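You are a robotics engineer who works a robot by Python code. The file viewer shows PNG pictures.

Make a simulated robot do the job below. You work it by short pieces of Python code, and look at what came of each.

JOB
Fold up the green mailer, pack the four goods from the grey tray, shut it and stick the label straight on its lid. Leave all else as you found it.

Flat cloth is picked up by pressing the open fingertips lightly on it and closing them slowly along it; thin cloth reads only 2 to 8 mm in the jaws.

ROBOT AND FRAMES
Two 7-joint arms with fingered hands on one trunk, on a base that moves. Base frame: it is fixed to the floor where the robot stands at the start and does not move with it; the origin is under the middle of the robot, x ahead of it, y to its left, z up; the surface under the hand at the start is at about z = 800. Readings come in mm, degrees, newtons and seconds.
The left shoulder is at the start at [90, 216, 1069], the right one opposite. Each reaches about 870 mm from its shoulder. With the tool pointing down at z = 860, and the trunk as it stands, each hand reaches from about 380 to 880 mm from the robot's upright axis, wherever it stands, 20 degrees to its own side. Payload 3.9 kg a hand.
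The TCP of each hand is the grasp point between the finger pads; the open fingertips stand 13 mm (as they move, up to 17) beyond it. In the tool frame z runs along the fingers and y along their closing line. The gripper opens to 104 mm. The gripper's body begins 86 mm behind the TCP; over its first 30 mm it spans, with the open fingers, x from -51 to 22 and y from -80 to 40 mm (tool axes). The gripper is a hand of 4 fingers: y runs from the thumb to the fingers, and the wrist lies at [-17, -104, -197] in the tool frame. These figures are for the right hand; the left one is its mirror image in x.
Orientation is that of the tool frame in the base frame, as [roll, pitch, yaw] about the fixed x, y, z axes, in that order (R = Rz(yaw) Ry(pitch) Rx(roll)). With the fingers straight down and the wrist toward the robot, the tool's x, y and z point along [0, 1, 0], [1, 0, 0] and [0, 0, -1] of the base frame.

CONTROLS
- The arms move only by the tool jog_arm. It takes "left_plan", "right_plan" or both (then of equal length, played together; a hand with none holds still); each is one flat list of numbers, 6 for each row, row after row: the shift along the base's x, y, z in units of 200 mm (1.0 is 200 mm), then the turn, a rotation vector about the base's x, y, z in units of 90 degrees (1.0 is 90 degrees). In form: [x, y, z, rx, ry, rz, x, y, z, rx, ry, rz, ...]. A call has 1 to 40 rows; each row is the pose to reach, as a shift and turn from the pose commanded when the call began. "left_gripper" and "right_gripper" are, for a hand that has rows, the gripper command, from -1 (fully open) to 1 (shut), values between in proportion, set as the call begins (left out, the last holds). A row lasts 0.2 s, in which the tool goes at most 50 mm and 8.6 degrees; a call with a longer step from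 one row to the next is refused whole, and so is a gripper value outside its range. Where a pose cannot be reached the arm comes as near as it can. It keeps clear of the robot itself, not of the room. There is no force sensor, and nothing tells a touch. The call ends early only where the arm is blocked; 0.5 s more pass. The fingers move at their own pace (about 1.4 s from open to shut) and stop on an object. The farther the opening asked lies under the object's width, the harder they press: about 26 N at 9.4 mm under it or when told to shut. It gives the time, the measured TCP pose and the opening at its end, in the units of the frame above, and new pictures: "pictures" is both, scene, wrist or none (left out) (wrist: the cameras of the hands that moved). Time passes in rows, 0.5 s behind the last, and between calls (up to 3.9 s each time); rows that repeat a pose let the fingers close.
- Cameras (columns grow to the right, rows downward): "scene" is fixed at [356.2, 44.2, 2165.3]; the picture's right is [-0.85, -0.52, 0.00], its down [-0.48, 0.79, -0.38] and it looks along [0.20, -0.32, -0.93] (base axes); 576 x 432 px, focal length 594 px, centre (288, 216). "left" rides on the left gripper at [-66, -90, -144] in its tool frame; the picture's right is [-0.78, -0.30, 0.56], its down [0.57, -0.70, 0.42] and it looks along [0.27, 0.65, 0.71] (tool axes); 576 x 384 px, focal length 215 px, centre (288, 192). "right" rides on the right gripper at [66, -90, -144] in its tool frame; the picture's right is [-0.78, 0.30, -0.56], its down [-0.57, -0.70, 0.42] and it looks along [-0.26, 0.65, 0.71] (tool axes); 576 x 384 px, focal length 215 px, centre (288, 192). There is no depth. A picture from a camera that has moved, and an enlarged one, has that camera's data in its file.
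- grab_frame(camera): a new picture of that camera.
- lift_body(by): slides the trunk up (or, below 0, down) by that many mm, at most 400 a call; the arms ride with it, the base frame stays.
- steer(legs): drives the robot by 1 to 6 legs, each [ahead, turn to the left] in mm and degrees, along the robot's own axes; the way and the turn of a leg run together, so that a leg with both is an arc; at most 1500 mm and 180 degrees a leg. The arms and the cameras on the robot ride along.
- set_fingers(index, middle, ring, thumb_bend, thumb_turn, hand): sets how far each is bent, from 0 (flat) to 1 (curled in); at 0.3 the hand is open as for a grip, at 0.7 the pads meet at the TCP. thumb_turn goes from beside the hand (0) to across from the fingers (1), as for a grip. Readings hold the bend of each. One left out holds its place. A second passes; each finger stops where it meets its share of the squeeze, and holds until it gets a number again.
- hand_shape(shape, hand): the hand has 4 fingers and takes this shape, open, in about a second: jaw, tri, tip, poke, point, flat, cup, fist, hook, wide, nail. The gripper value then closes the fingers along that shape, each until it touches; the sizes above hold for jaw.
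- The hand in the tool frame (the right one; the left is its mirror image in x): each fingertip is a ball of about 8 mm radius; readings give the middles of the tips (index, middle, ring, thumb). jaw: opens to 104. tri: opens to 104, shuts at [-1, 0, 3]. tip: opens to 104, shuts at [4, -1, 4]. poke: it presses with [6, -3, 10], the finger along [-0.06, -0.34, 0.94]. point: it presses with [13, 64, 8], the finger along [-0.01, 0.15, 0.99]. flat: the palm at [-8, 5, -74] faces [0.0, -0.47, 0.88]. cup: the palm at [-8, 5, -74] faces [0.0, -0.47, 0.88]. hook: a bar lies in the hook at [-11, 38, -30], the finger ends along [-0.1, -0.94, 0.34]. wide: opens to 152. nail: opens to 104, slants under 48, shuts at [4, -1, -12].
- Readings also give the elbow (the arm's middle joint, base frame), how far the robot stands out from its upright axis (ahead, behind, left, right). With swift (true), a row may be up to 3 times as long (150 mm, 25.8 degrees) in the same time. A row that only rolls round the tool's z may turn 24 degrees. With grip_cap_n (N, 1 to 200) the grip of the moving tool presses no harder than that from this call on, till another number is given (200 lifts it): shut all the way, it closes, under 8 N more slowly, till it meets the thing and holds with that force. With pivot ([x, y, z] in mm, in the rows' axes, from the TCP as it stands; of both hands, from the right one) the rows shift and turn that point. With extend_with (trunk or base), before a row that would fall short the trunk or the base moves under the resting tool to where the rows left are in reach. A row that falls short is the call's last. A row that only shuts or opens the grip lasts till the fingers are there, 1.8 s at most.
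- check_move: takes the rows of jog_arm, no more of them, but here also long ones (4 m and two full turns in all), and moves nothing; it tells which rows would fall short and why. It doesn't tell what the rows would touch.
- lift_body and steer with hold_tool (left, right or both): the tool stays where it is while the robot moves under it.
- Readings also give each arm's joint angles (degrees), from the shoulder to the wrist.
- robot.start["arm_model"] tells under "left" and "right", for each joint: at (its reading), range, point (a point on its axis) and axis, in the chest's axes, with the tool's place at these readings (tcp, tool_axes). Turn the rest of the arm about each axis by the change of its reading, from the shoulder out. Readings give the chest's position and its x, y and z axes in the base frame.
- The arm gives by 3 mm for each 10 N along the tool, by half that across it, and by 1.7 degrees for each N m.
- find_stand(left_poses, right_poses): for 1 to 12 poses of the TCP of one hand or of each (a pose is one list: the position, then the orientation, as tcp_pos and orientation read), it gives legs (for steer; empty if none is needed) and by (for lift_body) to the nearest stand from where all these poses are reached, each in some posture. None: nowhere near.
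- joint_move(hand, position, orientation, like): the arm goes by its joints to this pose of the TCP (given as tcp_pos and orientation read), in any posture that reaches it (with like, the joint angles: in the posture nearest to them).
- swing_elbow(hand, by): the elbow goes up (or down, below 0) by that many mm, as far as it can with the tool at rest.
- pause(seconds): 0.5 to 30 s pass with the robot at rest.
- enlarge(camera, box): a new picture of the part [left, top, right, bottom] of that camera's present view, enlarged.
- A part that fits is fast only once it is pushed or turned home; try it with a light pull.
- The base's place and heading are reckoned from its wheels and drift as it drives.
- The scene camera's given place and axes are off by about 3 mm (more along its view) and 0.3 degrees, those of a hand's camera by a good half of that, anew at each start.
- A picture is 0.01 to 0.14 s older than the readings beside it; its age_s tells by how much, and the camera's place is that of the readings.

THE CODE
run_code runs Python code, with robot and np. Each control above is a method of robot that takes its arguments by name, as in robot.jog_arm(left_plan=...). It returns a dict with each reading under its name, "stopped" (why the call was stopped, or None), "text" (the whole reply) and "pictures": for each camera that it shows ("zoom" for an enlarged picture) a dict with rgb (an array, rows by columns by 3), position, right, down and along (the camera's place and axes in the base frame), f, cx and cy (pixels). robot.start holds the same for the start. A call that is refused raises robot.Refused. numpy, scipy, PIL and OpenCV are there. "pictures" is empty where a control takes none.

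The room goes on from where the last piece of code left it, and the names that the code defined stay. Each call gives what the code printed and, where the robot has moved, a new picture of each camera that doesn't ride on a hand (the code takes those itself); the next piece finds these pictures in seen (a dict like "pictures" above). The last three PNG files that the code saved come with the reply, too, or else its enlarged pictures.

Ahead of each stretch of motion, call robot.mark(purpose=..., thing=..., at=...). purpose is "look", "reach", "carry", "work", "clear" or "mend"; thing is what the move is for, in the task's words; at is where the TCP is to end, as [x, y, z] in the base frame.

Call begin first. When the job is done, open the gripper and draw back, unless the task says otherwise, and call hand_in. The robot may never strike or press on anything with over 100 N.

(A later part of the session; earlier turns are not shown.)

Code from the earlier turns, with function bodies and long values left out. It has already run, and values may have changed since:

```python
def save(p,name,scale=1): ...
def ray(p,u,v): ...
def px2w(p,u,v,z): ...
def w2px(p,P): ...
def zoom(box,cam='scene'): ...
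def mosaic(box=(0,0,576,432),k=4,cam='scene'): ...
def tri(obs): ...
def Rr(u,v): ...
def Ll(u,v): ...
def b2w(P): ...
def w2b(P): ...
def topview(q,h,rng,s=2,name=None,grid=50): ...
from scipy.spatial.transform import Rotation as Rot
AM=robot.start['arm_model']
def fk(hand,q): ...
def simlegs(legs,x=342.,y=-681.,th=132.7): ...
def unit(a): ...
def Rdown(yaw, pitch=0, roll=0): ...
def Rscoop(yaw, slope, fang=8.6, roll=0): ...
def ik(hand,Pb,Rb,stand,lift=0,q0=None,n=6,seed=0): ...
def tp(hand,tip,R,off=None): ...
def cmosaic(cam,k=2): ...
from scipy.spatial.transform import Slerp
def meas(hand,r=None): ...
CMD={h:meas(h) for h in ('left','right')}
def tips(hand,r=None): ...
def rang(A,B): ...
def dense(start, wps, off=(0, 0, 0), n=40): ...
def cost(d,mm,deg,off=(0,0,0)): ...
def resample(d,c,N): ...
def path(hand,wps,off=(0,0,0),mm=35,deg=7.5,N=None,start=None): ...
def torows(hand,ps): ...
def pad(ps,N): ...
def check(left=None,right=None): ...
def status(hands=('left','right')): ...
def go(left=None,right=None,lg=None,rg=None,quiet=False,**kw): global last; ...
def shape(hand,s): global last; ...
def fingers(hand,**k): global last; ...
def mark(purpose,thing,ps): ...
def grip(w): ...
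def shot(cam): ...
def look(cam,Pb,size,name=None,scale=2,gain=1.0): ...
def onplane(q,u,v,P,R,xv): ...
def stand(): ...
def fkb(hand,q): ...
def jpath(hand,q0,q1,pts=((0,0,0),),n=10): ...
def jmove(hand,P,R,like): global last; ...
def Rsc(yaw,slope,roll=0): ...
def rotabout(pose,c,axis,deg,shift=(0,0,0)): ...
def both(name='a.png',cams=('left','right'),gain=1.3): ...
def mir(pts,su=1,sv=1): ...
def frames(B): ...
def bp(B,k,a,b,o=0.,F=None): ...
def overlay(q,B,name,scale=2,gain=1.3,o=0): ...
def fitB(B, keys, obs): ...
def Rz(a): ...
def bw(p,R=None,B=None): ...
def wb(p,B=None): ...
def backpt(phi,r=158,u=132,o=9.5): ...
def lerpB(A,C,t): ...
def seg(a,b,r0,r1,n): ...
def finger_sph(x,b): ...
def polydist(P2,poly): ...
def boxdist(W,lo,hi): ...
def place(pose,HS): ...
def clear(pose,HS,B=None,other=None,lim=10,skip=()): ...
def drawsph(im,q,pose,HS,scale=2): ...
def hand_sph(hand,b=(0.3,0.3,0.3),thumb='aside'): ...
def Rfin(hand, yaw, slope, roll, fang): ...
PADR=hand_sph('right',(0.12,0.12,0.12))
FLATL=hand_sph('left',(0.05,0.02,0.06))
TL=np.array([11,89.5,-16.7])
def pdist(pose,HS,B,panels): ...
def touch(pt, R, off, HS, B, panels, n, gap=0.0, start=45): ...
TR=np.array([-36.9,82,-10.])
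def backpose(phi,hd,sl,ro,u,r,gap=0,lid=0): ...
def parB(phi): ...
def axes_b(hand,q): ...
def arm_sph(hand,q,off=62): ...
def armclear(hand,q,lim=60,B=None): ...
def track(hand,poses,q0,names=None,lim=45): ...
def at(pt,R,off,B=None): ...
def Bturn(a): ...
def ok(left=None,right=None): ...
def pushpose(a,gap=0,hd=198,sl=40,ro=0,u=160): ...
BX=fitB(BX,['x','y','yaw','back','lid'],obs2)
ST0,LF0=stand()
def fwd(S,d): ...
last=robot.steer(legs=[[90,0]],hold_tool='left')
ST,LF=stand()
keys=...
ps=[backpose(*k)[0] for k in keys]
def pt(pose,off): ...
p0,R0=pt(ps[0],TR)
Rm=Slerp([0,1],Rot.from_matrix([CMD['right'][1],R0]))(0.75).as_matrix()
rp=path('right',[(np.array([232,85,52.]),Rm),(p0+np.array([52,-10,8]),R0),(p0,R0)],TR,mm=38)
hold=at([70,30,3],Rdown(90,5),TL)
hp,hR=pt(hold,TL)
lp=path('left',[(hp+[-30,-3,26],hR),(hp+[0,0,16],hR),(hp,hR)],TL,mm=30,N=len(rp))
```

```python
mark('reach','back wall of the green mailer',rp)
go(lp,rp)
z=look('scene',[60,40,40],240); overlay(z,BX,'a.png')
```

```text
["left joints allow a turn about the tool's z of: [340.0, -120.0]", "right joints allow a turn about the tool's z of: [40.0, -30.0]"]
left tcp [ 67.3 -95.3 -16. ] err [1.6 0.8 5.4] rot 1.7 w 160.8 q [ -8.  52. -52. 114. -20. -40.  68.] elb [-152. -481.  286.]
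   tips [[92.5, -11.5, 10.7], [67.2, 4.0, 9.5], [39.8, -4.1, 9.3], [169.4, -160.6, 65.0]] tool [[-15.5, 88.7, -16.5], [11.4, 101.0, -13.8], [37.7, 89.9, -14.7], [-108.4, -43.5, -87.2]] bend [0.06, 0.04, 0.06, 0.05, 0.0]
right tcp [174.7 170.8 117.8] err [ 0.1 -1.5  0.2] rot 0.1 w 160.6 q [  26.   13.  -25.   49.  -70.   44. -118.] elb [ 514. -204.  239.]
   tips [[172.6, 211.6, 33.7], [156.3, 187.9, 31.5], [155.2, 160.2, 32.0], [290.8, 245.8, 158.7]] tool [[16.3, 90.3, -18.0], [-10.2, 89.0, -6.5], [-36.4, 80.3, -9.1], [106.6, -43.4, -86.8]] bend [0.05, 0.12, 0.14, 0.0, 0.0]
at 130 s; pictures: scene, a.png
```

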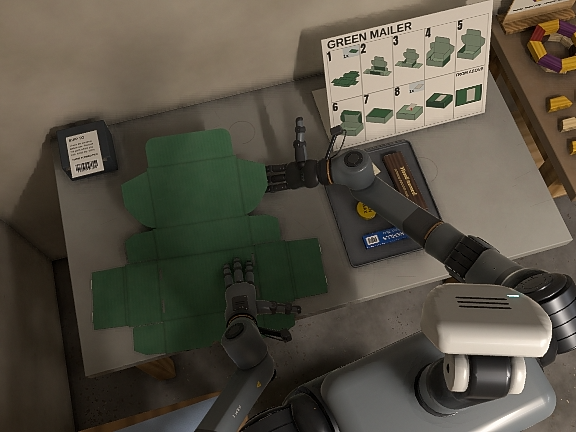

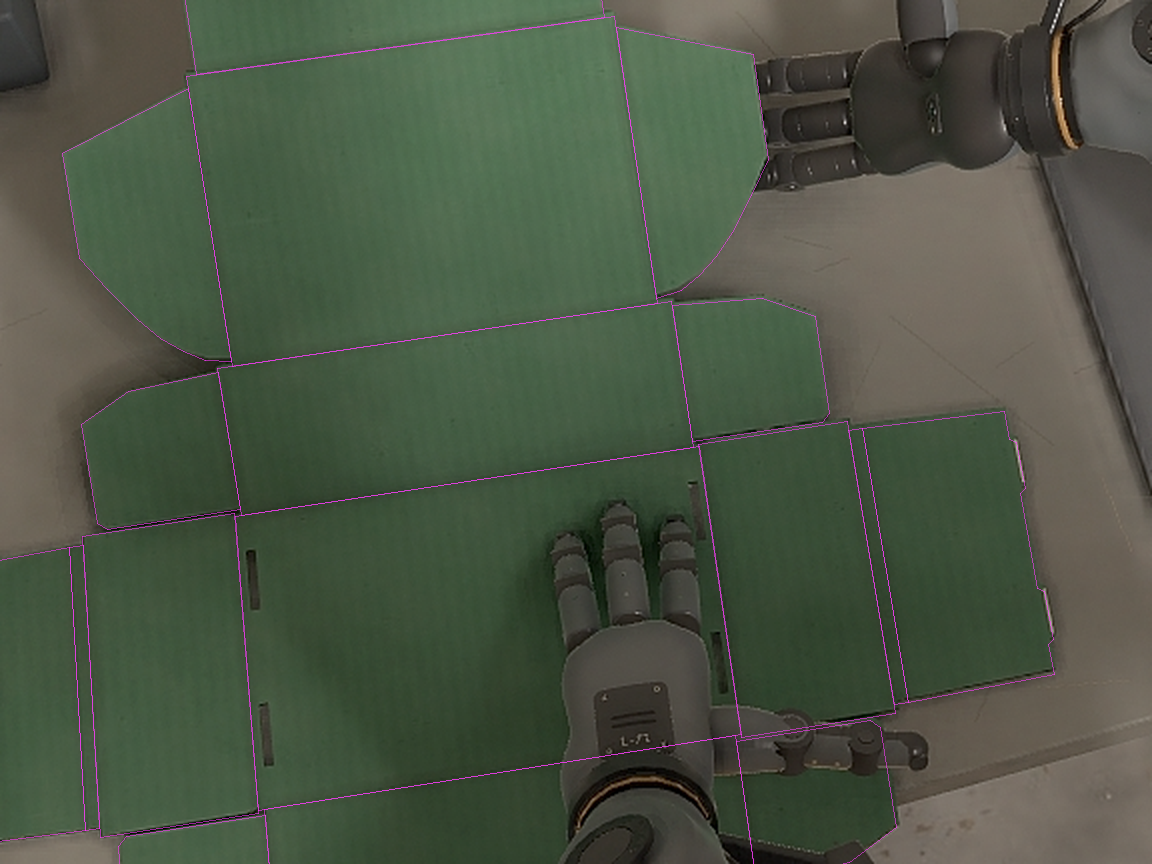

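```python
sw=path('right',[pt(p,TR) for p in ps[1:]],TR,mm=18,deg=6); print(len(sw),ok(None,sw))
mark('work','back wall of the green mailer',sw)
go(None,sw)
B=dict(BX); B.update(back=135,lid=0)
z=look('scene',[30,-40,80],260); overlay(z,B,'a.png'); overlay(shot('right'),B,'b.png'); overlay(shot('left'),B,'c.png')
```

```text
14 every row is in reach
["right joints allow a turn about the tool's z of: [110.0, -30.0]"]
right tcp [ 92.8 -60.2 165.8] err [-0.2 -1.8 -0.1] rot 0.6 w 160.6 q [  17.   21.  -39.   84.  -88.   52. -126.] elb [ 560. -248.  224.]
   tips [[65.3, 9.6, 110.0], [66.0, -14.2, 93.5], [81.4, -34.1, 81.9], [143.6, 30.7, 265.5]] tool [[16.3, 90.3, -18.0], [-10.2, 89.0, -6.5], [-36.4, 80.3, -9.1], [106.6, -43.4, -86.8]] bend [0.05, 0.12, 0.14, 0.0, 0.0]
at 133 s; pictures: scene, a.png, b.png, c.png
```

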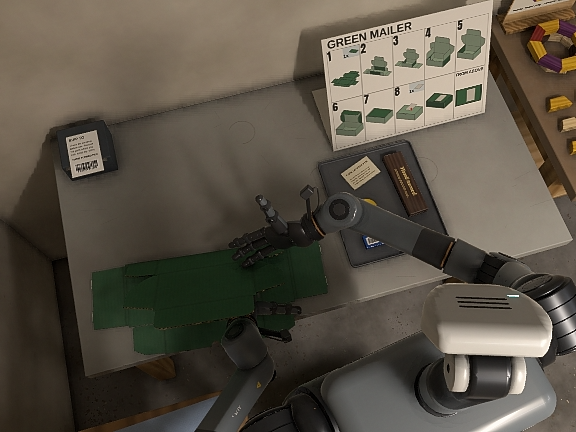

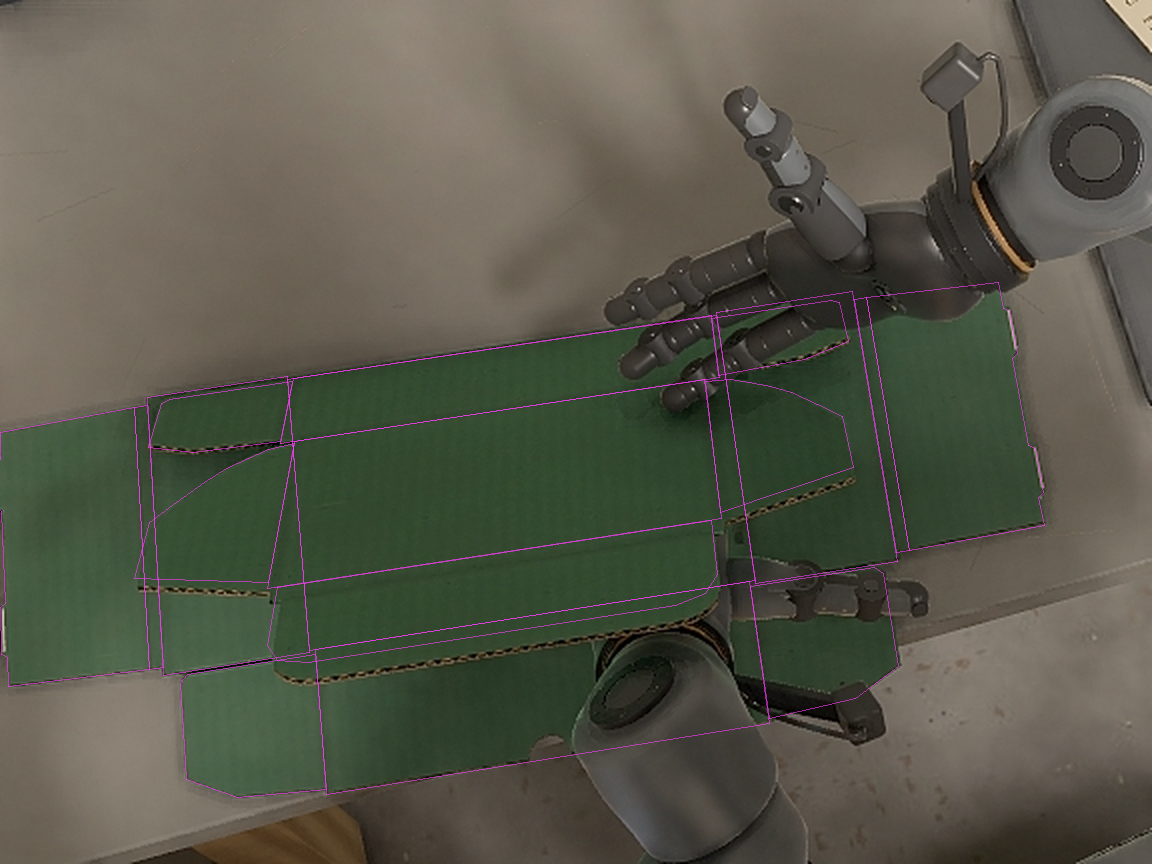

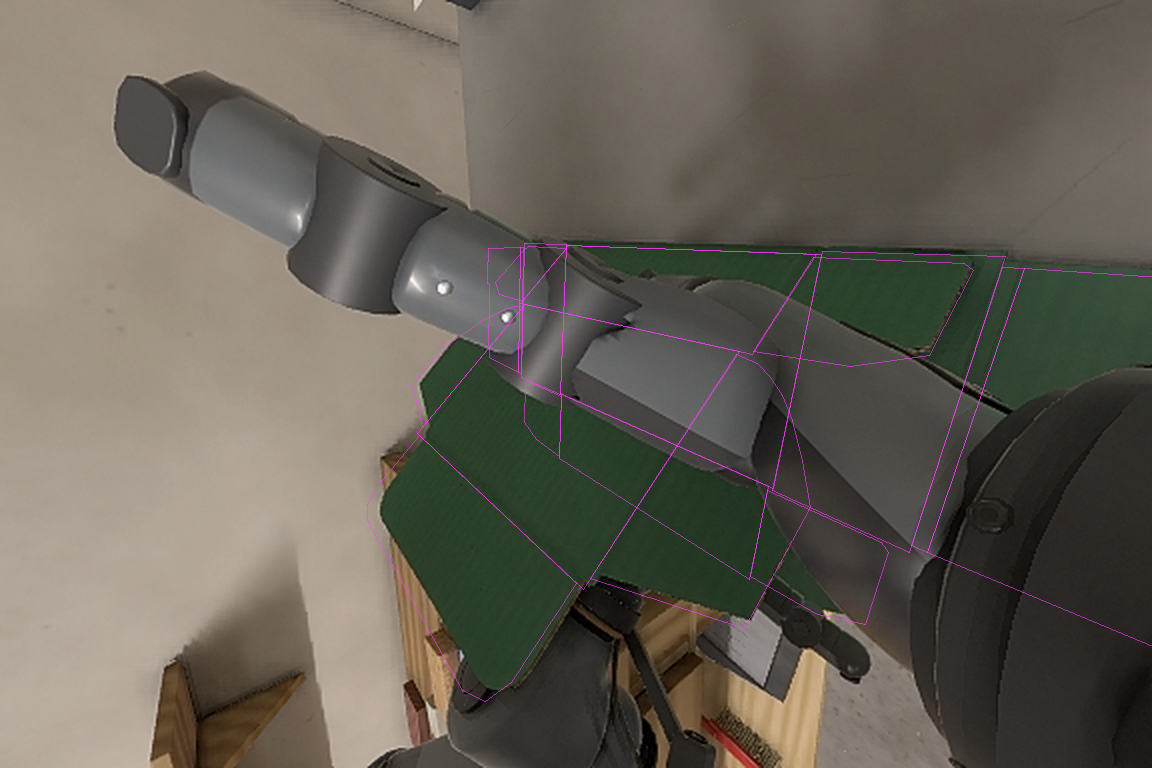

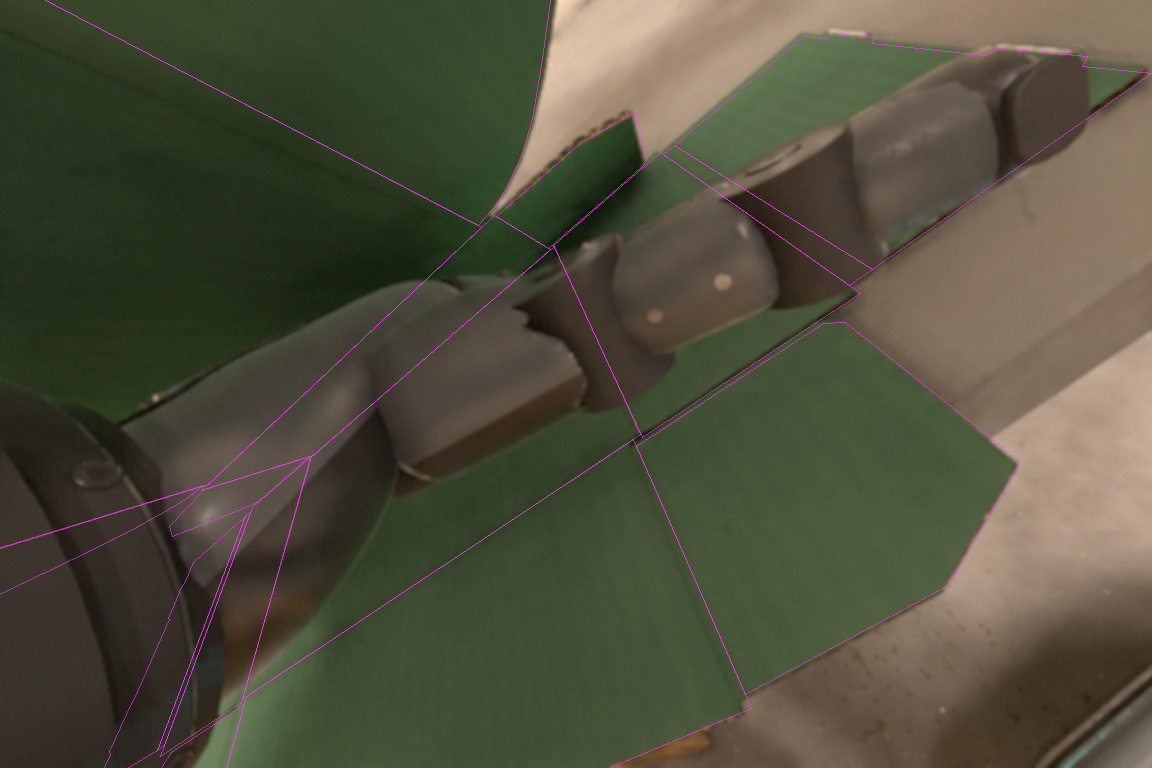

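```python
bk=path('right',[pt(ps[i],TR) for i in (6,5,4)],TR,mm=9,deg=4); print(len(bk))
go(None,bk)
B=dict(BX); B.update(back=90,lid=0)
z=look('scene',[30,0,100],260); overlay(z,B,'a.png'); overlay(shot('right'),B,'b.png'); overlay(shot('left'),B,'c.png')
```

```text
10
["right joints allow a turn about the tool's z of: [60.0, -30.0]"]
right tcp [124.5  28.1 192.7] err [-0.4 -1.7 -0. ] rot 0.4 w 160.6 q [  26.   15.  -31.   60.  -70.   67. -139.] elb [ 518. -205.  239.]
   tips [[83.1, 86.8, 132.8], [82.1, 60.6, 120.5], [96.2, 39.4, 109.5], [187.4, 135.8, 265.0]] tool [[16.3, 90.3, -18.0], [-10.2, 89.0, -6.5], [-36.4, 80.3, -9.1], [106.6, -43.4, -86.8]] bend [0.05, 0.12, 0.14, 0.0, 0.0]
at 135 s; pictures: scene, a.png, b.png, c.png
```

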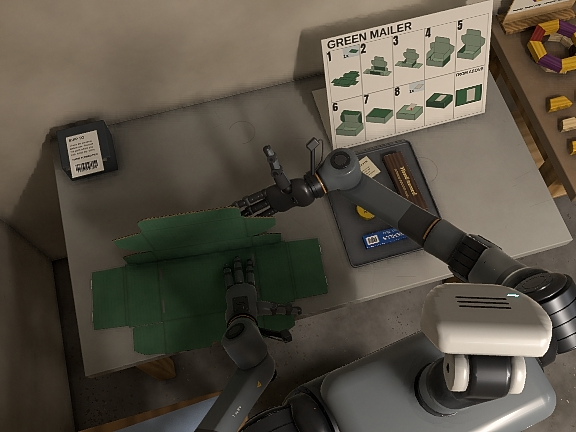

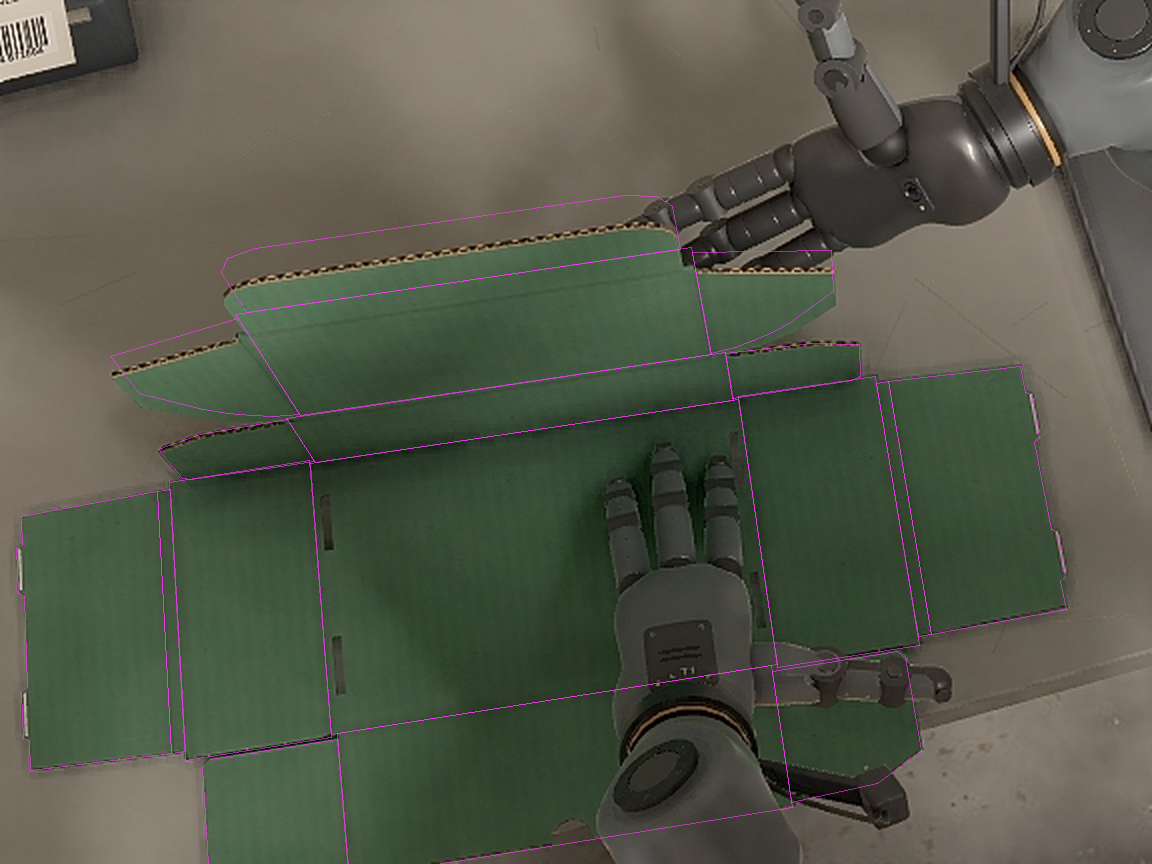

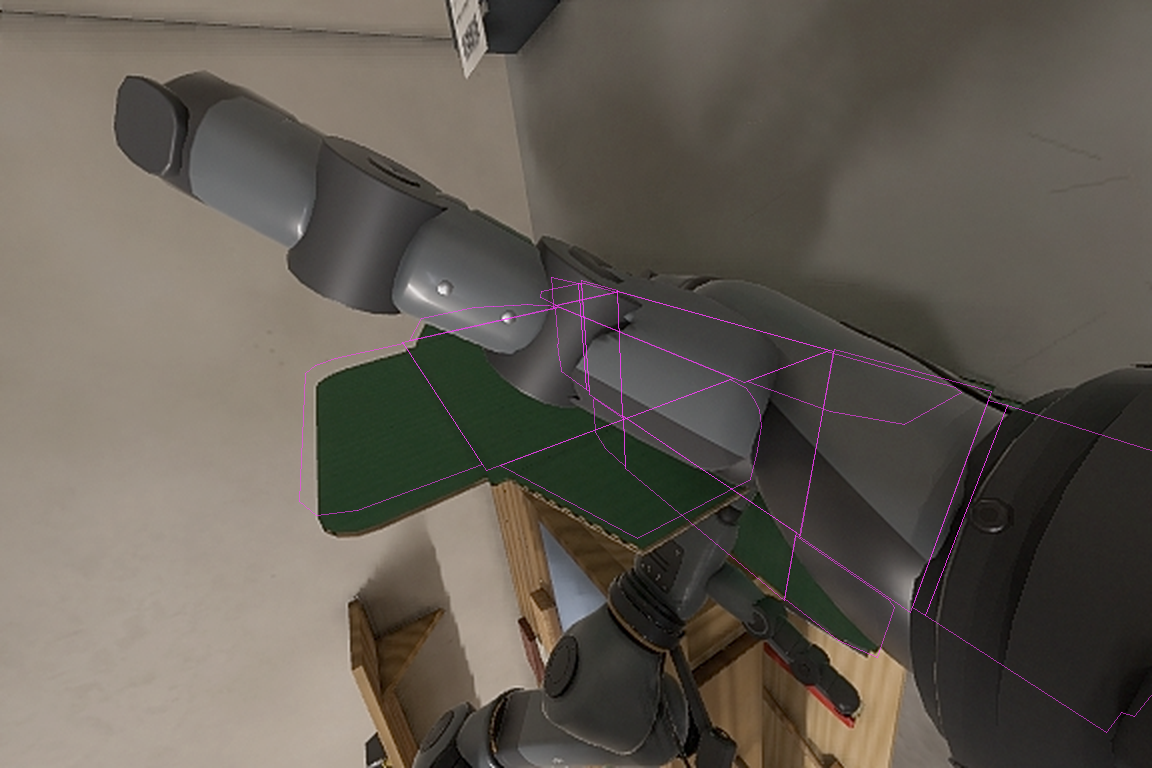

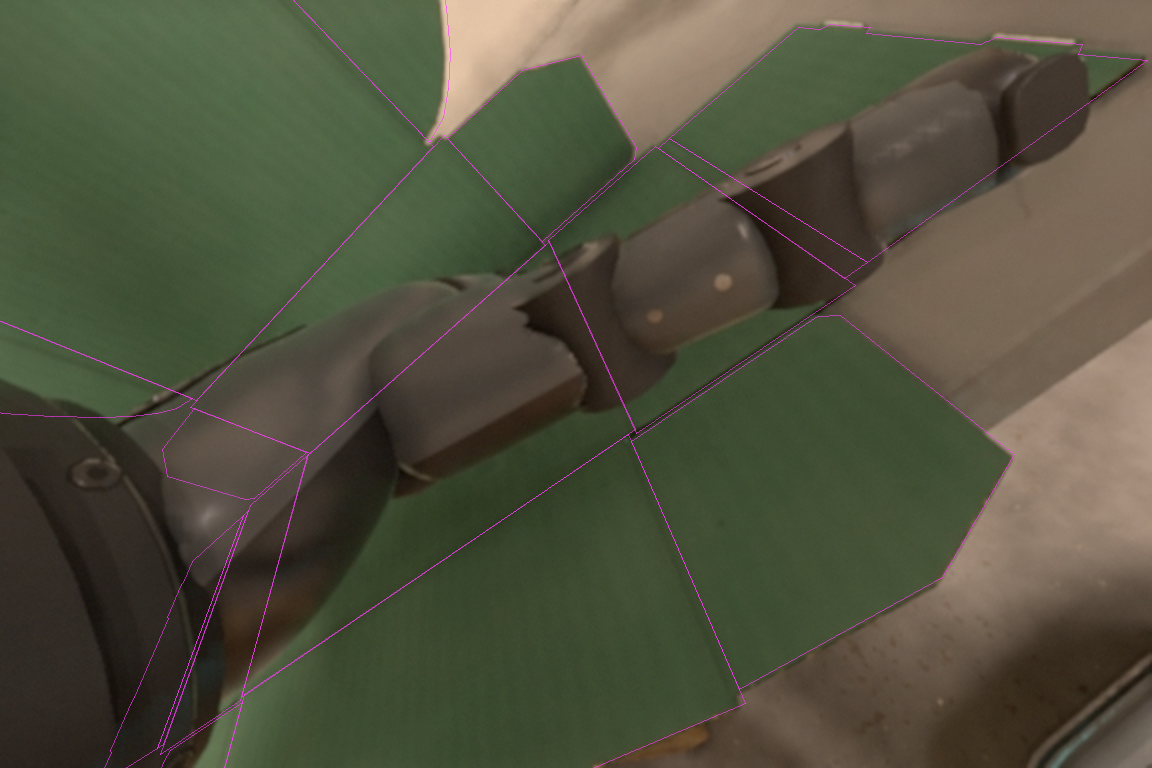

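```python
bk=path('right',[pt(ps[3],TR)],TR,mm=6,deg=3); print(len(bk))
go(None,bk)
B=dict(BX); B.update(back=75,lid=3)
z=look('scene',[30,0,100],260); overlay(z,B,'a.png'); overlay(shot('left'),B,'c.png')
```

```text
5
["right joints allow a turn about the tool's z of: [50.0, -30.0]"]
right tcp [133.8  62.4 188.9] err [ 0.3 -0.5 -1. ] rot 0.2 w 160.6 q [  28.   14.  -29.   56.  -68.   65. -135.] elb [ 519. -202.  240.]
   tips [[97.8, 117.7, 122.7], [94.4, 90.6, 113.3], [106.5, 67.2, 104.7], [206.4, 171.1, 249.6]] tool [[16.3, 90.3, -18.0], [-10.2, 89.0, -6.5], [-36.4, 80.3, -9.1], [106.6, -43.4, -86.8]] bend [0.05, 0.12, 0.14, 0.0, 0.0]
at 137 s; pictures: scene, a.png, c.png
```

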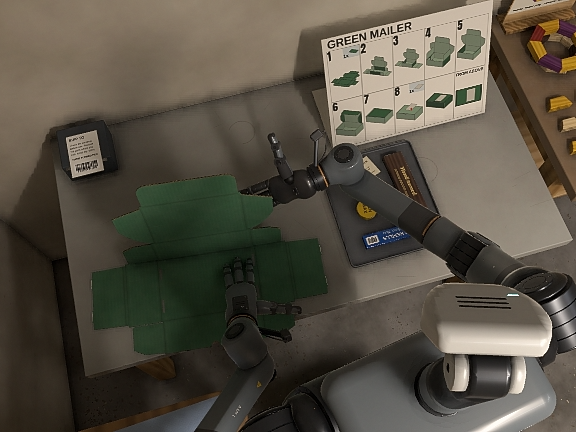

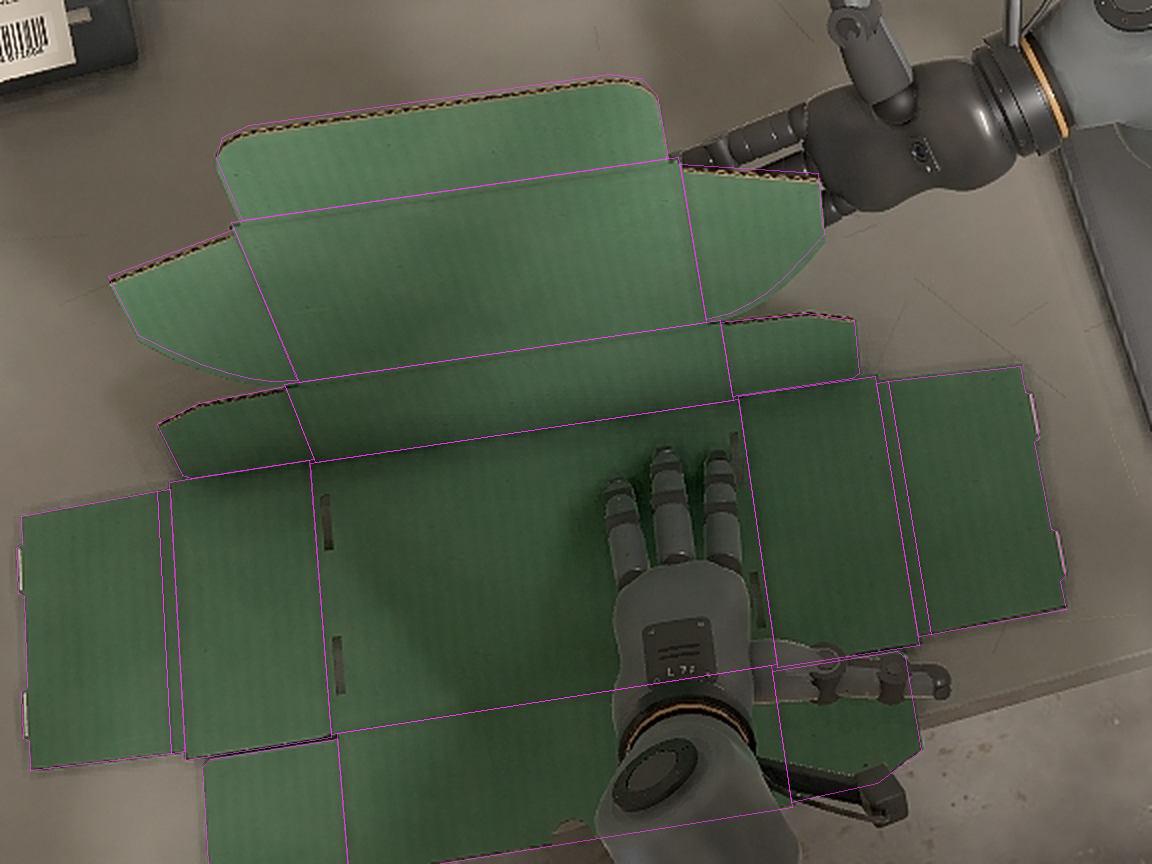

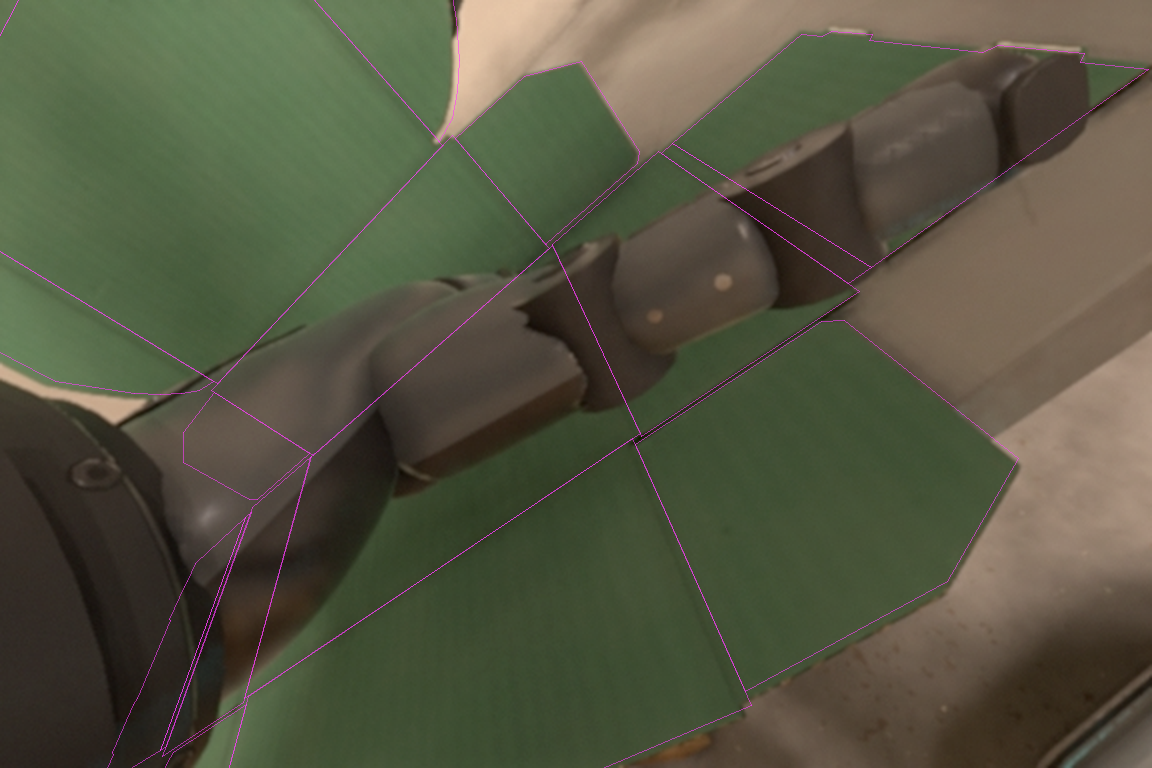

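```python
bk=path('right',[pt(ps[2],TR)],TR,mm=7,deg=3); print(len(bk))
go(None,bk)
B=dict(BX); B.update(back=62,lid=3)
z=look('scene',[30,40,100],260); overlay(z,B,'a.png'); ql=shot('left'); overlay(ql,B,'c.png')
```

```text
5
["right joints allow a turn about the tool's z of: [50.0, -30.0]"]
right tcp [145.3  93.9 178. ] err [-1.1 -1.1 -0.5] rot 0.3 w 160.6 q [  26.   15.  -28.   56.  -67.   60. -130.] elb [ 523. -207.  244.]
   tips [[118.4, 146.7, 105.7], [111.2, 119.5, 99.0], [119.9, 93.8, 93.1], [232.3, 196.7, 229.4]] tool [[16.3, 90.3, -18.0], [-10.2, 89.0, -6.5], [-36.4, 80.3, -9.1], [106.6, -43.4, -86.8]] bend [0.05, 0.12, 0.14, 0.0, 0.0]
at 138 s; pictures: scene, a.png, c.png
```

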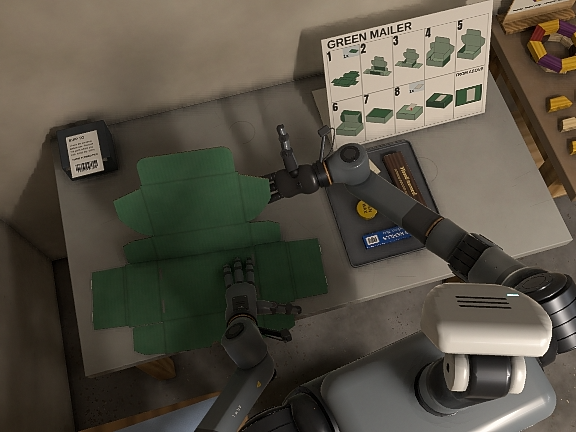

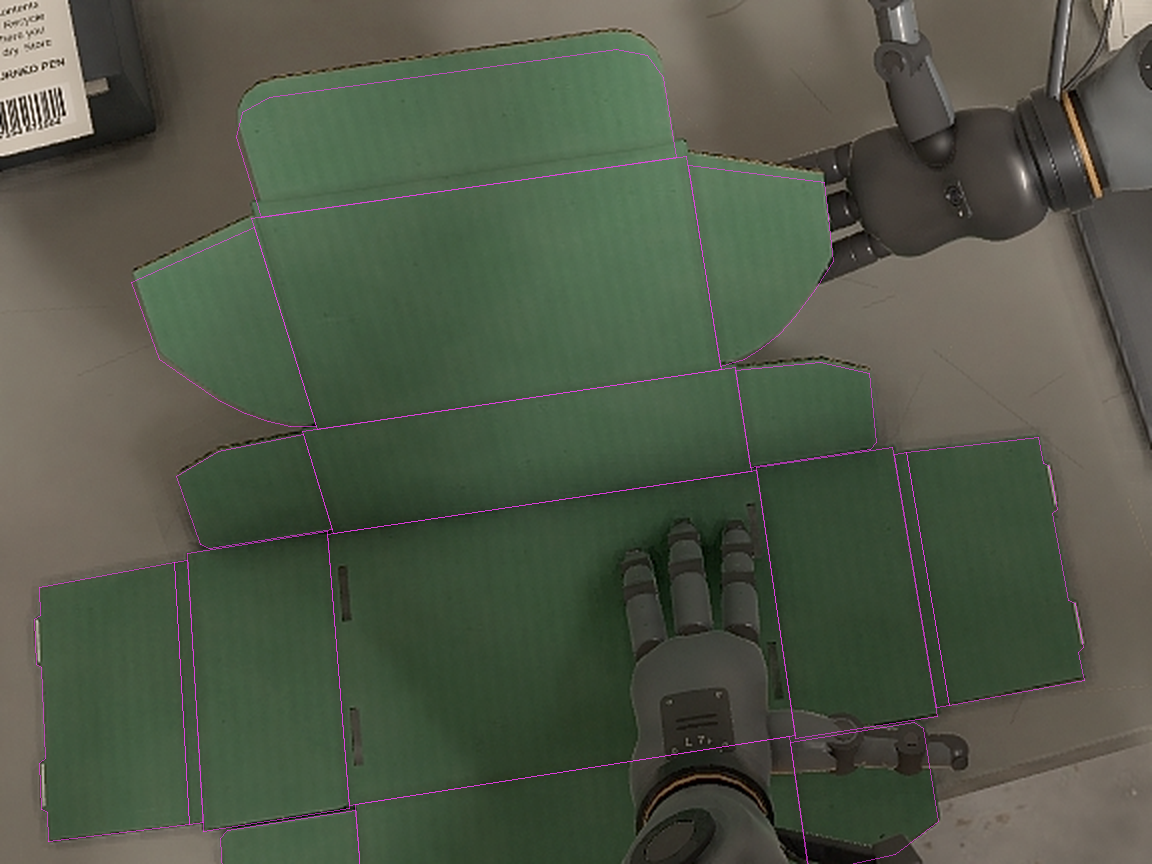

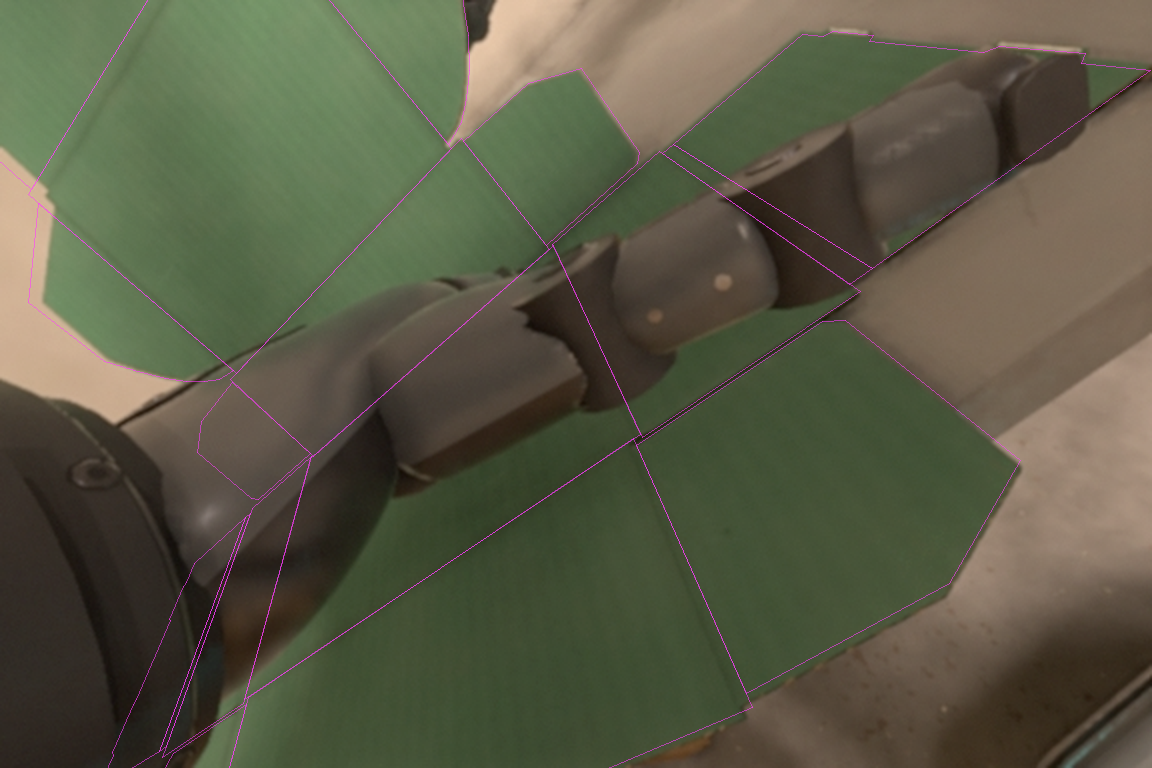

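```python
mark('look','back wall of the green mailer',[ps[1]])
bk=path('right',[pt(ps[1],TR)],TR,mm=7,deg=3); print(len(bk))
go(None,bk)
B=dict(BX); B.update(back=50,lid=3)
z=look('scene',[30,60,100],260); overlay(z,B,'a.png'); ql=shot('left'); overlay(ql,B,'c.png')
```

```text
7
["right joints allow a turn about the tool's z of: [50.0, -30.0]"]
right tcp [158.5 129.9 154.9] err [-0.5 -2.3 -0.8] rot 0.2 w 160.6 q [  25.   15.  -27.   56.  -69.   50. -122.] elb [ 525. -213.  238.]
   tips [[145.3, 178.9, 76.4], [133.0, 153.1, 72.0], [136.5, 125.7, 69.2], [262.7, 218.6, 200.5]] tool [[16.3, 90.3, -18.0], [-10.2, 89.0, -6.5], [-36.4, 80.3, -9.1], [106.6, -43.4, -86.8]] bend [0.05, 0.12, 0.14, 0.0, 0.0]
at 140 s; pictures: scene, a.png, c.png
```

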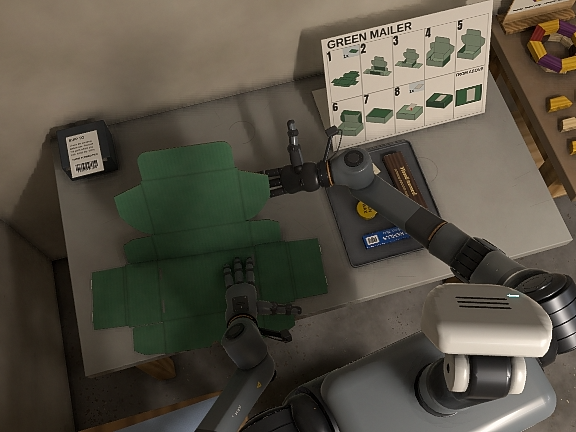

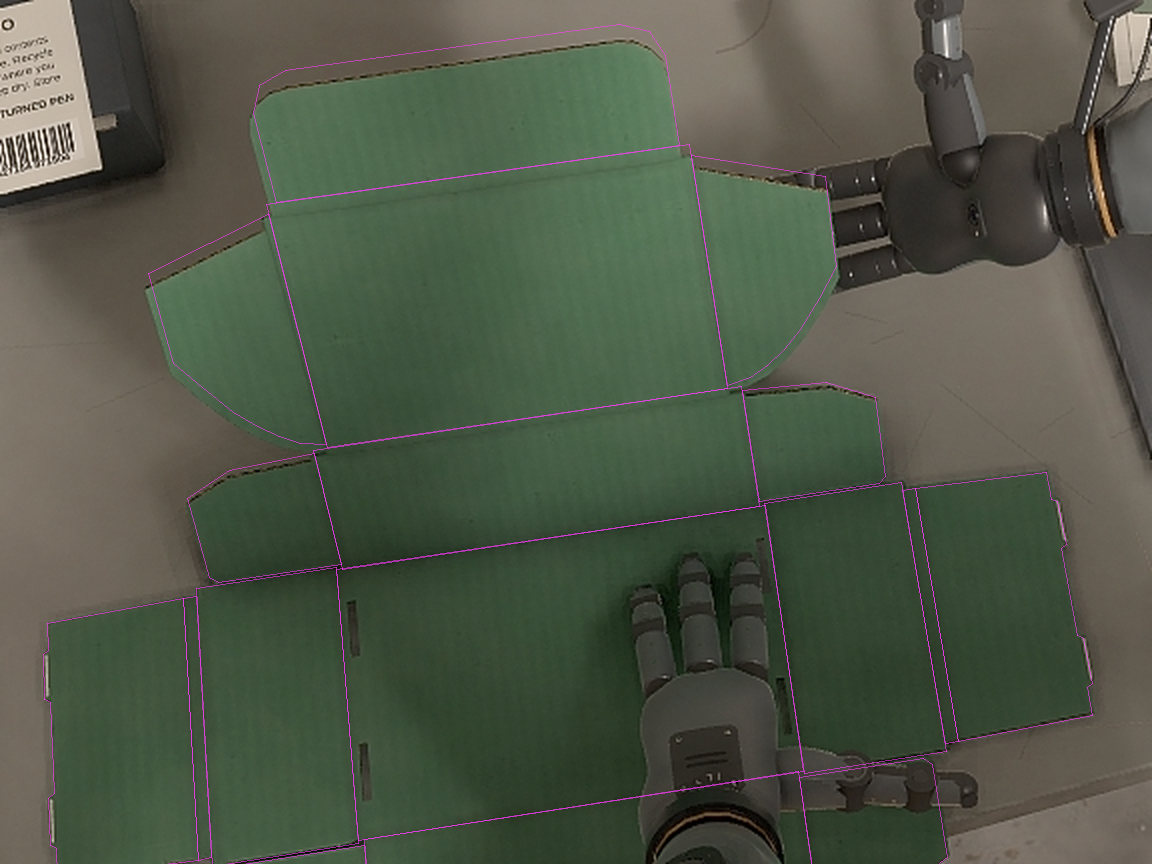

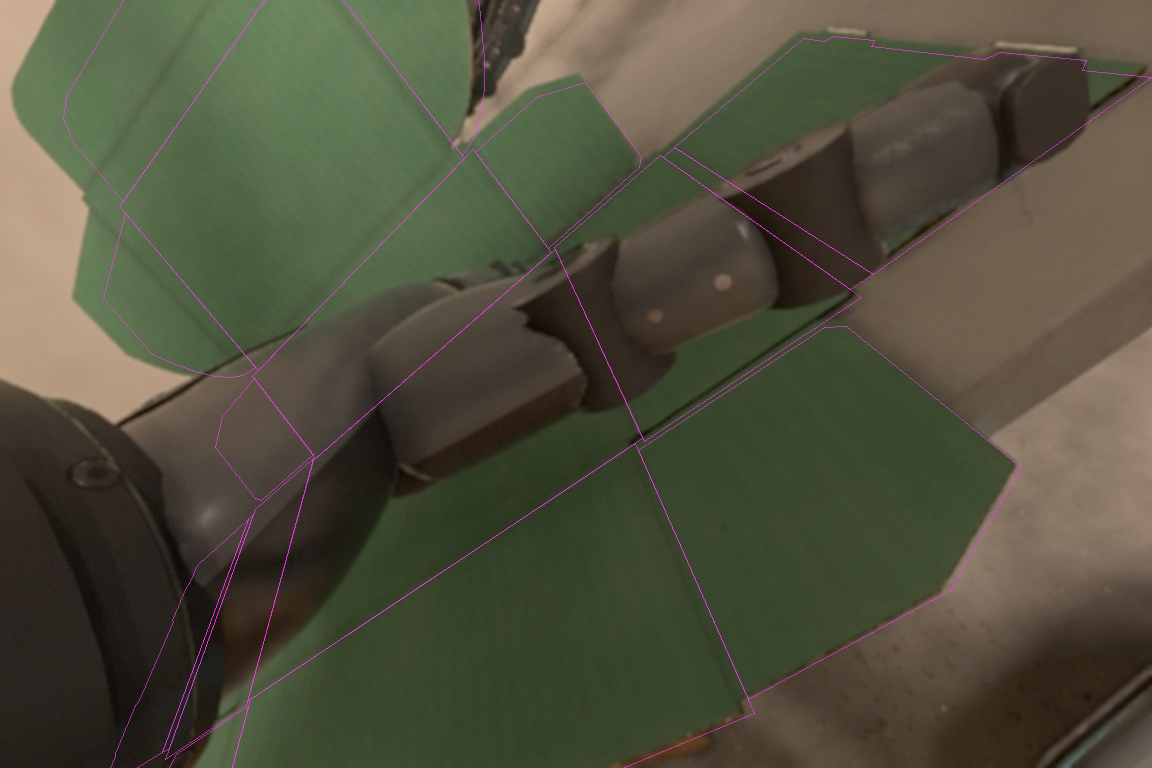

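```python
print([k for k in last.keys()]); print(last['text'])
BX=fitB(dict(BX,back=54,lid=3),['back','lid'],[(z,'lid',107,296,690,156),(z,'lid',-107,296,267,215),(z,'dustL',-173,267,147,288),(ql,'dustL',-173,267,73,298),(ql,'lid',-107,296,85,198),(ql,'earBR',185,132,580,74),(z,'earBL',-185,132,189,502)])
JAW=hand_sph('right',(0.3,0.3,0.3),104); MJ=np.array([-11,60,4.])
q0=last['right_joint angles']
for hd,pi in [(180,10),(165,10),(150,10)]:
    hp=at([55,40,5],Rdown(hd,pi),MJ)
    for o in ik('right',hp[0],hp[1],ST,LF,n=10)[:10:2]: print(hd,round(o[0],1),o[2].round(),o[3][3].round())
```

```text
['stopped', 'text', 'clock', 'left_tcp_pos', 'left_orientation', 'left_grip_width', 'left_shape', 'left_bend', 'left_fingertips', 'left_joint angles', 'left_elbow', 'right_tcp_pos', 'right_orientation', 'right_grip_width', 'right_shape', 'right_bend', 'right_fingertips', 'right_joint angles', 'right_elbow', "right joints allow a turn about the tool's z of", 'trunk travel left (down, up)', 'robot x, y, heading', 'stands out', 'chest position', 'chest axes', 'pictures']
clock: 140.2
left_tcp_pos: [615.1, -194.5, 781.6]
left_orientation: [173.6, -0.4, 40.6]
left_grip_width: 162.9
left_shape: fingers
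left_bend: [0.0, 0.02, 0.06, 0.05, 0.0]
left_fingertips: [[-16.9, 96.4, -25.3], [11.1, 103.1, -14.6], [37.7, 90.5, -17.7], [-108.4, -43.5, -87.2]]
left_joint angles: [-7.9, 52.0, -52.7, 113.8, -20.2, -39.7, 67.4]
left_elbow: [486.0, 228.7, 1085.8]
right_tcp_pos: [720.5, -415.6, 954.9]
right_orientation: [-68.0, -21.1, -47.3]
right_grip_width: 160.6
right_shape: fingers
right_bend: [0.05, 0.12, 0.14, 0.0, 0.0]
right_fingertips: [[16.3, 90.3, -18.0], [-10.2, 89.0, -6.5], [-36.4, 80.3, -9.1], [106.6, -43.4, -86.8]]
right_joint angles: [24.6, 14.9, -26.7, 56.1, -68.8, 50.3, -122.4]
right_elbow: [220.1, -451.9, 1038.5]
right joints allow a turn about the tool's z of: [50.0, -30.0]
trunk travel left (down, up): [-735.0, 205.0]
robot x, y, heading: [192.8, -101.4, -34.9]
stands out: [701.0, 235.0, 515.0, 348.0]
chest position: [192.0, -99.6, 1282.1]
chest axes: [[0.8201, -0.5722, 0.0007], [0.5722, 0.8201, 0.0002], [-0.0007, 0.0003, 1.0]]
{'back': 57.1, 'lid': -0.2} res mm [3.  4.3 2.  2.7 4.  2.9 2.7]
180 0.0 [ 33.  23. -66.  89.  51. -35. -16.] [ 544. -182.  260.]
180 0.1 [ 24.  17. -55.  88.  48. -44. -26.] [ 525. -221.  231.]
180 0.0 [ 39.  24. -66.  69. -94.  30. 130.] [ 539. -157.  281.]
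180 0.0 [  86.   17. -123.   71. -132.   -9. -130.] [433. -67. 458.]
180 111.3 [ -3. -23. -21.  85. 164.  59. 132.] [ 372. -370.  219.]
165 0.0 [ 27.  22. -69.  92.  21. -35.  16.] [ 546. -210.  241.]
165 0.0 [ 24.  20. -65.  92.  22. -37.  11.] [ 541. -225.  232.]
165 0.0 [  65.   27.  -96.   81. -143.   17. -138.] [510. -83. 382.]
165 0.0 [  65.   27.  -96.   81. -143.   17. -138.] [510. -83. 382.]
165 0.0 [  16.   12.  -39.   79. -137.   41.  148.] [ 517. -258.  213.]
150 0.0 [ 25.  19. -73.  90.  -3. -41.  45.] [ 535. -225.  230.]
150 0.0 [ 19.  16. -67.  90.  -3. -41.  36.] [ 526. -253.  216.]
150 0.0 [  56.   25.  -86.   88. -163.   37. -119.] [ 516. -105.  341.]
150 0.0 [  56.   25.  -86.   88. -163.   37. -119.] [ 516. -105.  341.]
150 0.1 [   4.    1.  -32.   87. -164.   43.  162.] [ 480. -327.  195.]
at 140 s; pictures: none, as the robot has not moved
```

```python
BX.update(back=55.5,lid=2)
TL2=np.array([25.,96.,-16.])   # between the left middle and ring tips
hold2=at([76,-32,3],Rdown(90,8),TL2)
keys2=[(60,186,13,28,112,100),(75,193,12,34,100,86),(90,197,13,40,94,74),(105,196,16,44,90,66),(120,194,20,44,88,62),(135,191,23,42,88,60),(150,187,25,36,88,59),(163,183,26,30,88,58)]
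ps2=[]
for k in keys2:
    pose,dd,Bk=backpose(*k); ps2.append(pose)
    if k[0]>150: Bk['lid']=-20
    print(k[0],pose[0].round(),(pose[0]+pose[1]@TR).round(),dd,clear(pose,PADR,Bk,(hold2,FLATL),lim=12),'| hold',{a:b for a,b in clear(hold2,FLATL,Bk,lim=8).items() if 'base' not in a and 'table' not in a})
q=track('right',ps2,last['right_joint angles']); track('left',[hold2],last['left_joint angles'])
```

```text
60 [144.  90. 170.] [119.  90.  83.] (np.float64(0.05927065525730235), 'ring/dustR', array([128., 180.])) {'ring/lid': 7, 'ringtip/lid': 3, 'middle/dustR': 11, 'ring/dustR': 0, 'ringtip/dustR': 2} | hold {'index/outR': -2, 'indextip/outR': -5}
75 [131.  58. 169.] [104.  63.  83.] (np.float64(0.05947514864853609), 'ringtip/lid', array([ 99., 162.])) {'ring/back': 8, 'ringtip/back': 5, 'ring/lid': 1, 'ringtip/lid': 0, 'ring/earBR': 10, 'ring/dustR': 1, 'ringtip/dustR': 3} | hold {'index/outR': -2, 'indextip/outR': -5}
90 [123.  30. 161.] [95. 42. 75.] (np.float64(0.0594705935176254), 'ringtip/back', array([ 93., 149.])) {'ring/back': 2, 'ringtip/back': 0, 'ring/lid': 2, 'ringtip/lid': 0, 'ring/earBR': 5, 'ring/dustR': 3, 'ringtip/dustR': 8} | hold {'index/outR': -2, 'indextip/outR': -5}
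105 [113.   7. 152.] [89. 25. 67.] (np.float64(0.05950112504318028), 'ringtip/back', array([ 89., 141.])) {'ring/back': 3, 'ringtip/back': 0, 'ring/lid': 5, 'ringtip/lid': 4, 'ring/earBR': 7, 'ring/dustR': 6} | hold {'index/outR': -2, 'indextip/outR': -5}
120 [103.  -9. 146.] [85. 11. 59.] (np.float64(0.05937606710686616), 'ringtip/back', array([ 87., 136.])) {'ring/back': 3, 'ringtip/back': 0, 'ring/lid': 8, 'ringtip/lid': 7, 'ring/earBR': 8, 'ring/dustR': 10} | hold {'index/outR': -2, 'indextip/outR': -5}
135 [ 96. -20. 137.] [84. -2. 50.] (np.float64(0.05898543900721087), 'ringtip/back', array([ 87., 134.])) {'ring/back': 3, 'ringtip/back': 0, 'ring/lid': 10, 'ringtip/lid': 9, 'ring/earBR': 8} | hold {'index/outR': -2, 'indextip/outR': -5}
150 [ 89. -23. 128.] [ 83. -12.  39.] (np.float64(0.058171472401312485), 'ringtip/back', array([ 87., 132.])) {'ring/back': 3, 'ringtip/back': 0, 'ring/lid': 11, 'ringtip/lid': 11, 'ring/earBR': 8} | hold {'index/outR': -2, 'indextip/outR': -5}
163 [ 86. -21. 118.] [ 82. -18.  27.] (np.float64(0.057183016507533324), 'ringtip/back', array([ 88., 131.])) {'ring/back': 3, 'ringtip/back': 0, 'ringtip/lid': 12, 'ring/earBR': 8} | hold {'index/outR': -2, 'indextip/outR': -5}
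0 0.0 [  27.   18.  -34.   57.  -60.   57. -132.] elb [ 533. -200.  245.] wr [367.  92. 175.] {'fore/goods': 37}
1 0.0 [  28.   17.  -36.   55.  -60.   62. -140.] elb [ 524. -195.  247.] wr [351.  92. 170.] {'fore/goods': 33}
2 0.0 [  28.   16.  -37.   55.  -62.   65. -146.] elb [ 520. -197.  246.] wr [339.  84. 168.] {'fore/goods': 32}
3 0.0 [  25.   17.  -38.   61.  -67.   60. -145.] elb [ 530. -211.  238.] wr [329.  60. 172.] {'fore/goods': 38}
4 0.0 [  23.   19.  -41.   68.  -71.   54. -139.] elb [ 543. -217.  236.] wr [319.  36. 181.] {}
5 0.0 [  22.   22.  -45.   73.  -74.   48. -132.] elb [ 556. -223.  236.] wr [312.  12. 183.] {}
6 0.0 [  22.   24.  -49.   77.  -75.   40. -121.] elb [ 567. -225.  238.] wr [306. -10. 180.] {}
7 0.0 [  21.   26.  -52.   78.  -75.   33. -113.] elb [ 573. -227.  239.] wr [303. -28. 173.] {}
0 0.0 [-11.  61. -62. 116. -40. -39.  90.] elb [-178. -496.  320.] wr [  46. -293.  154.] {'fore/table2': 14}
at 140 s; pictures: none, as the robot has not moved
```

```python
hp,hR=pt(hold2,TL2); c0=pt(CMD['left'],TL2)[0]
lp=path('left',[(c0+[0,-8,16],CMD['left'][1]),(hp+[0,6,17],hR),(hp,hR)],TL2,mm=18)
pre=backpose(52,182,14,25,118,106)[0]
rp=path('right',[pt(pre,TR)],TR,mm=18,N=len(lp))
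sw=path('right',[pt(p,TR) for p in ps2],TR,mm=13,deg=6,start=rp[-1])
print(len(lp),len(sw),ok(lp,rp+sw))
mark('work','back wall of the green mailer',sw)
go(lp,rp+sw)
B=dict(BX); B.update(back=163,lid=-20)
z=look('scene',[30,-60,60],260); overlay(z,B,'a.png'); overlay(shot('right'),B,'b.png'); overlay(shot('left'),B,'c.png')
```

```text
6 13 every row is in reach
["left joints allow a turn about the tool's z of: [330.0, -100.0]", "right joints allow a turn about the tool's z of: [90.0, -30.0]"]
left tcp [  81.1 -165.8  -24.4] err [ 3.5 -0.7  1.8] rot 1.4 w 162.9 q [-23.  51. -49. 116. -40. -34.  76.] elb [-140. -550.  297.]
   tips [[108.7, -75.6, 16.4], [81.0, -66.8, 9.8], [52.3, -75.1, 8.1], [182.9, -234.4, 54.2]] tool [[-17.4, 98.1, -25.3], [11.0, 102.7, -17.8], [38.6, 91.2, -17.9], [-108.4, -43.5, -87.2]] bend [0.0, 0.02, 0.06, 0.05, 0.0]
right tcp [ 90.5 -16.5 124.6] err [4.1 4.4 6.9] rot 2.5 w 160.6 q [  14.   18.  -38.   78.  -90.   42. -112.] elb [ 547. -265.  214.]
   tips [[83.5, 42.0, 52.0], [76.5, 15.8, 42.0], [81.3, -14.7, 44.5], [169.3, 77.1, 200.9]] tool [[16.3, 90.3, -18.0], [-10.2, 89.0, -6.5], [-36.0, 72.1, -3.4], [106.6, -43.4, -86.8]] bend [0.05, 0.12, 0.21, 0.0, 0.0]
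at 145 s; pictures: scene, a.png, b.png, c.png
```

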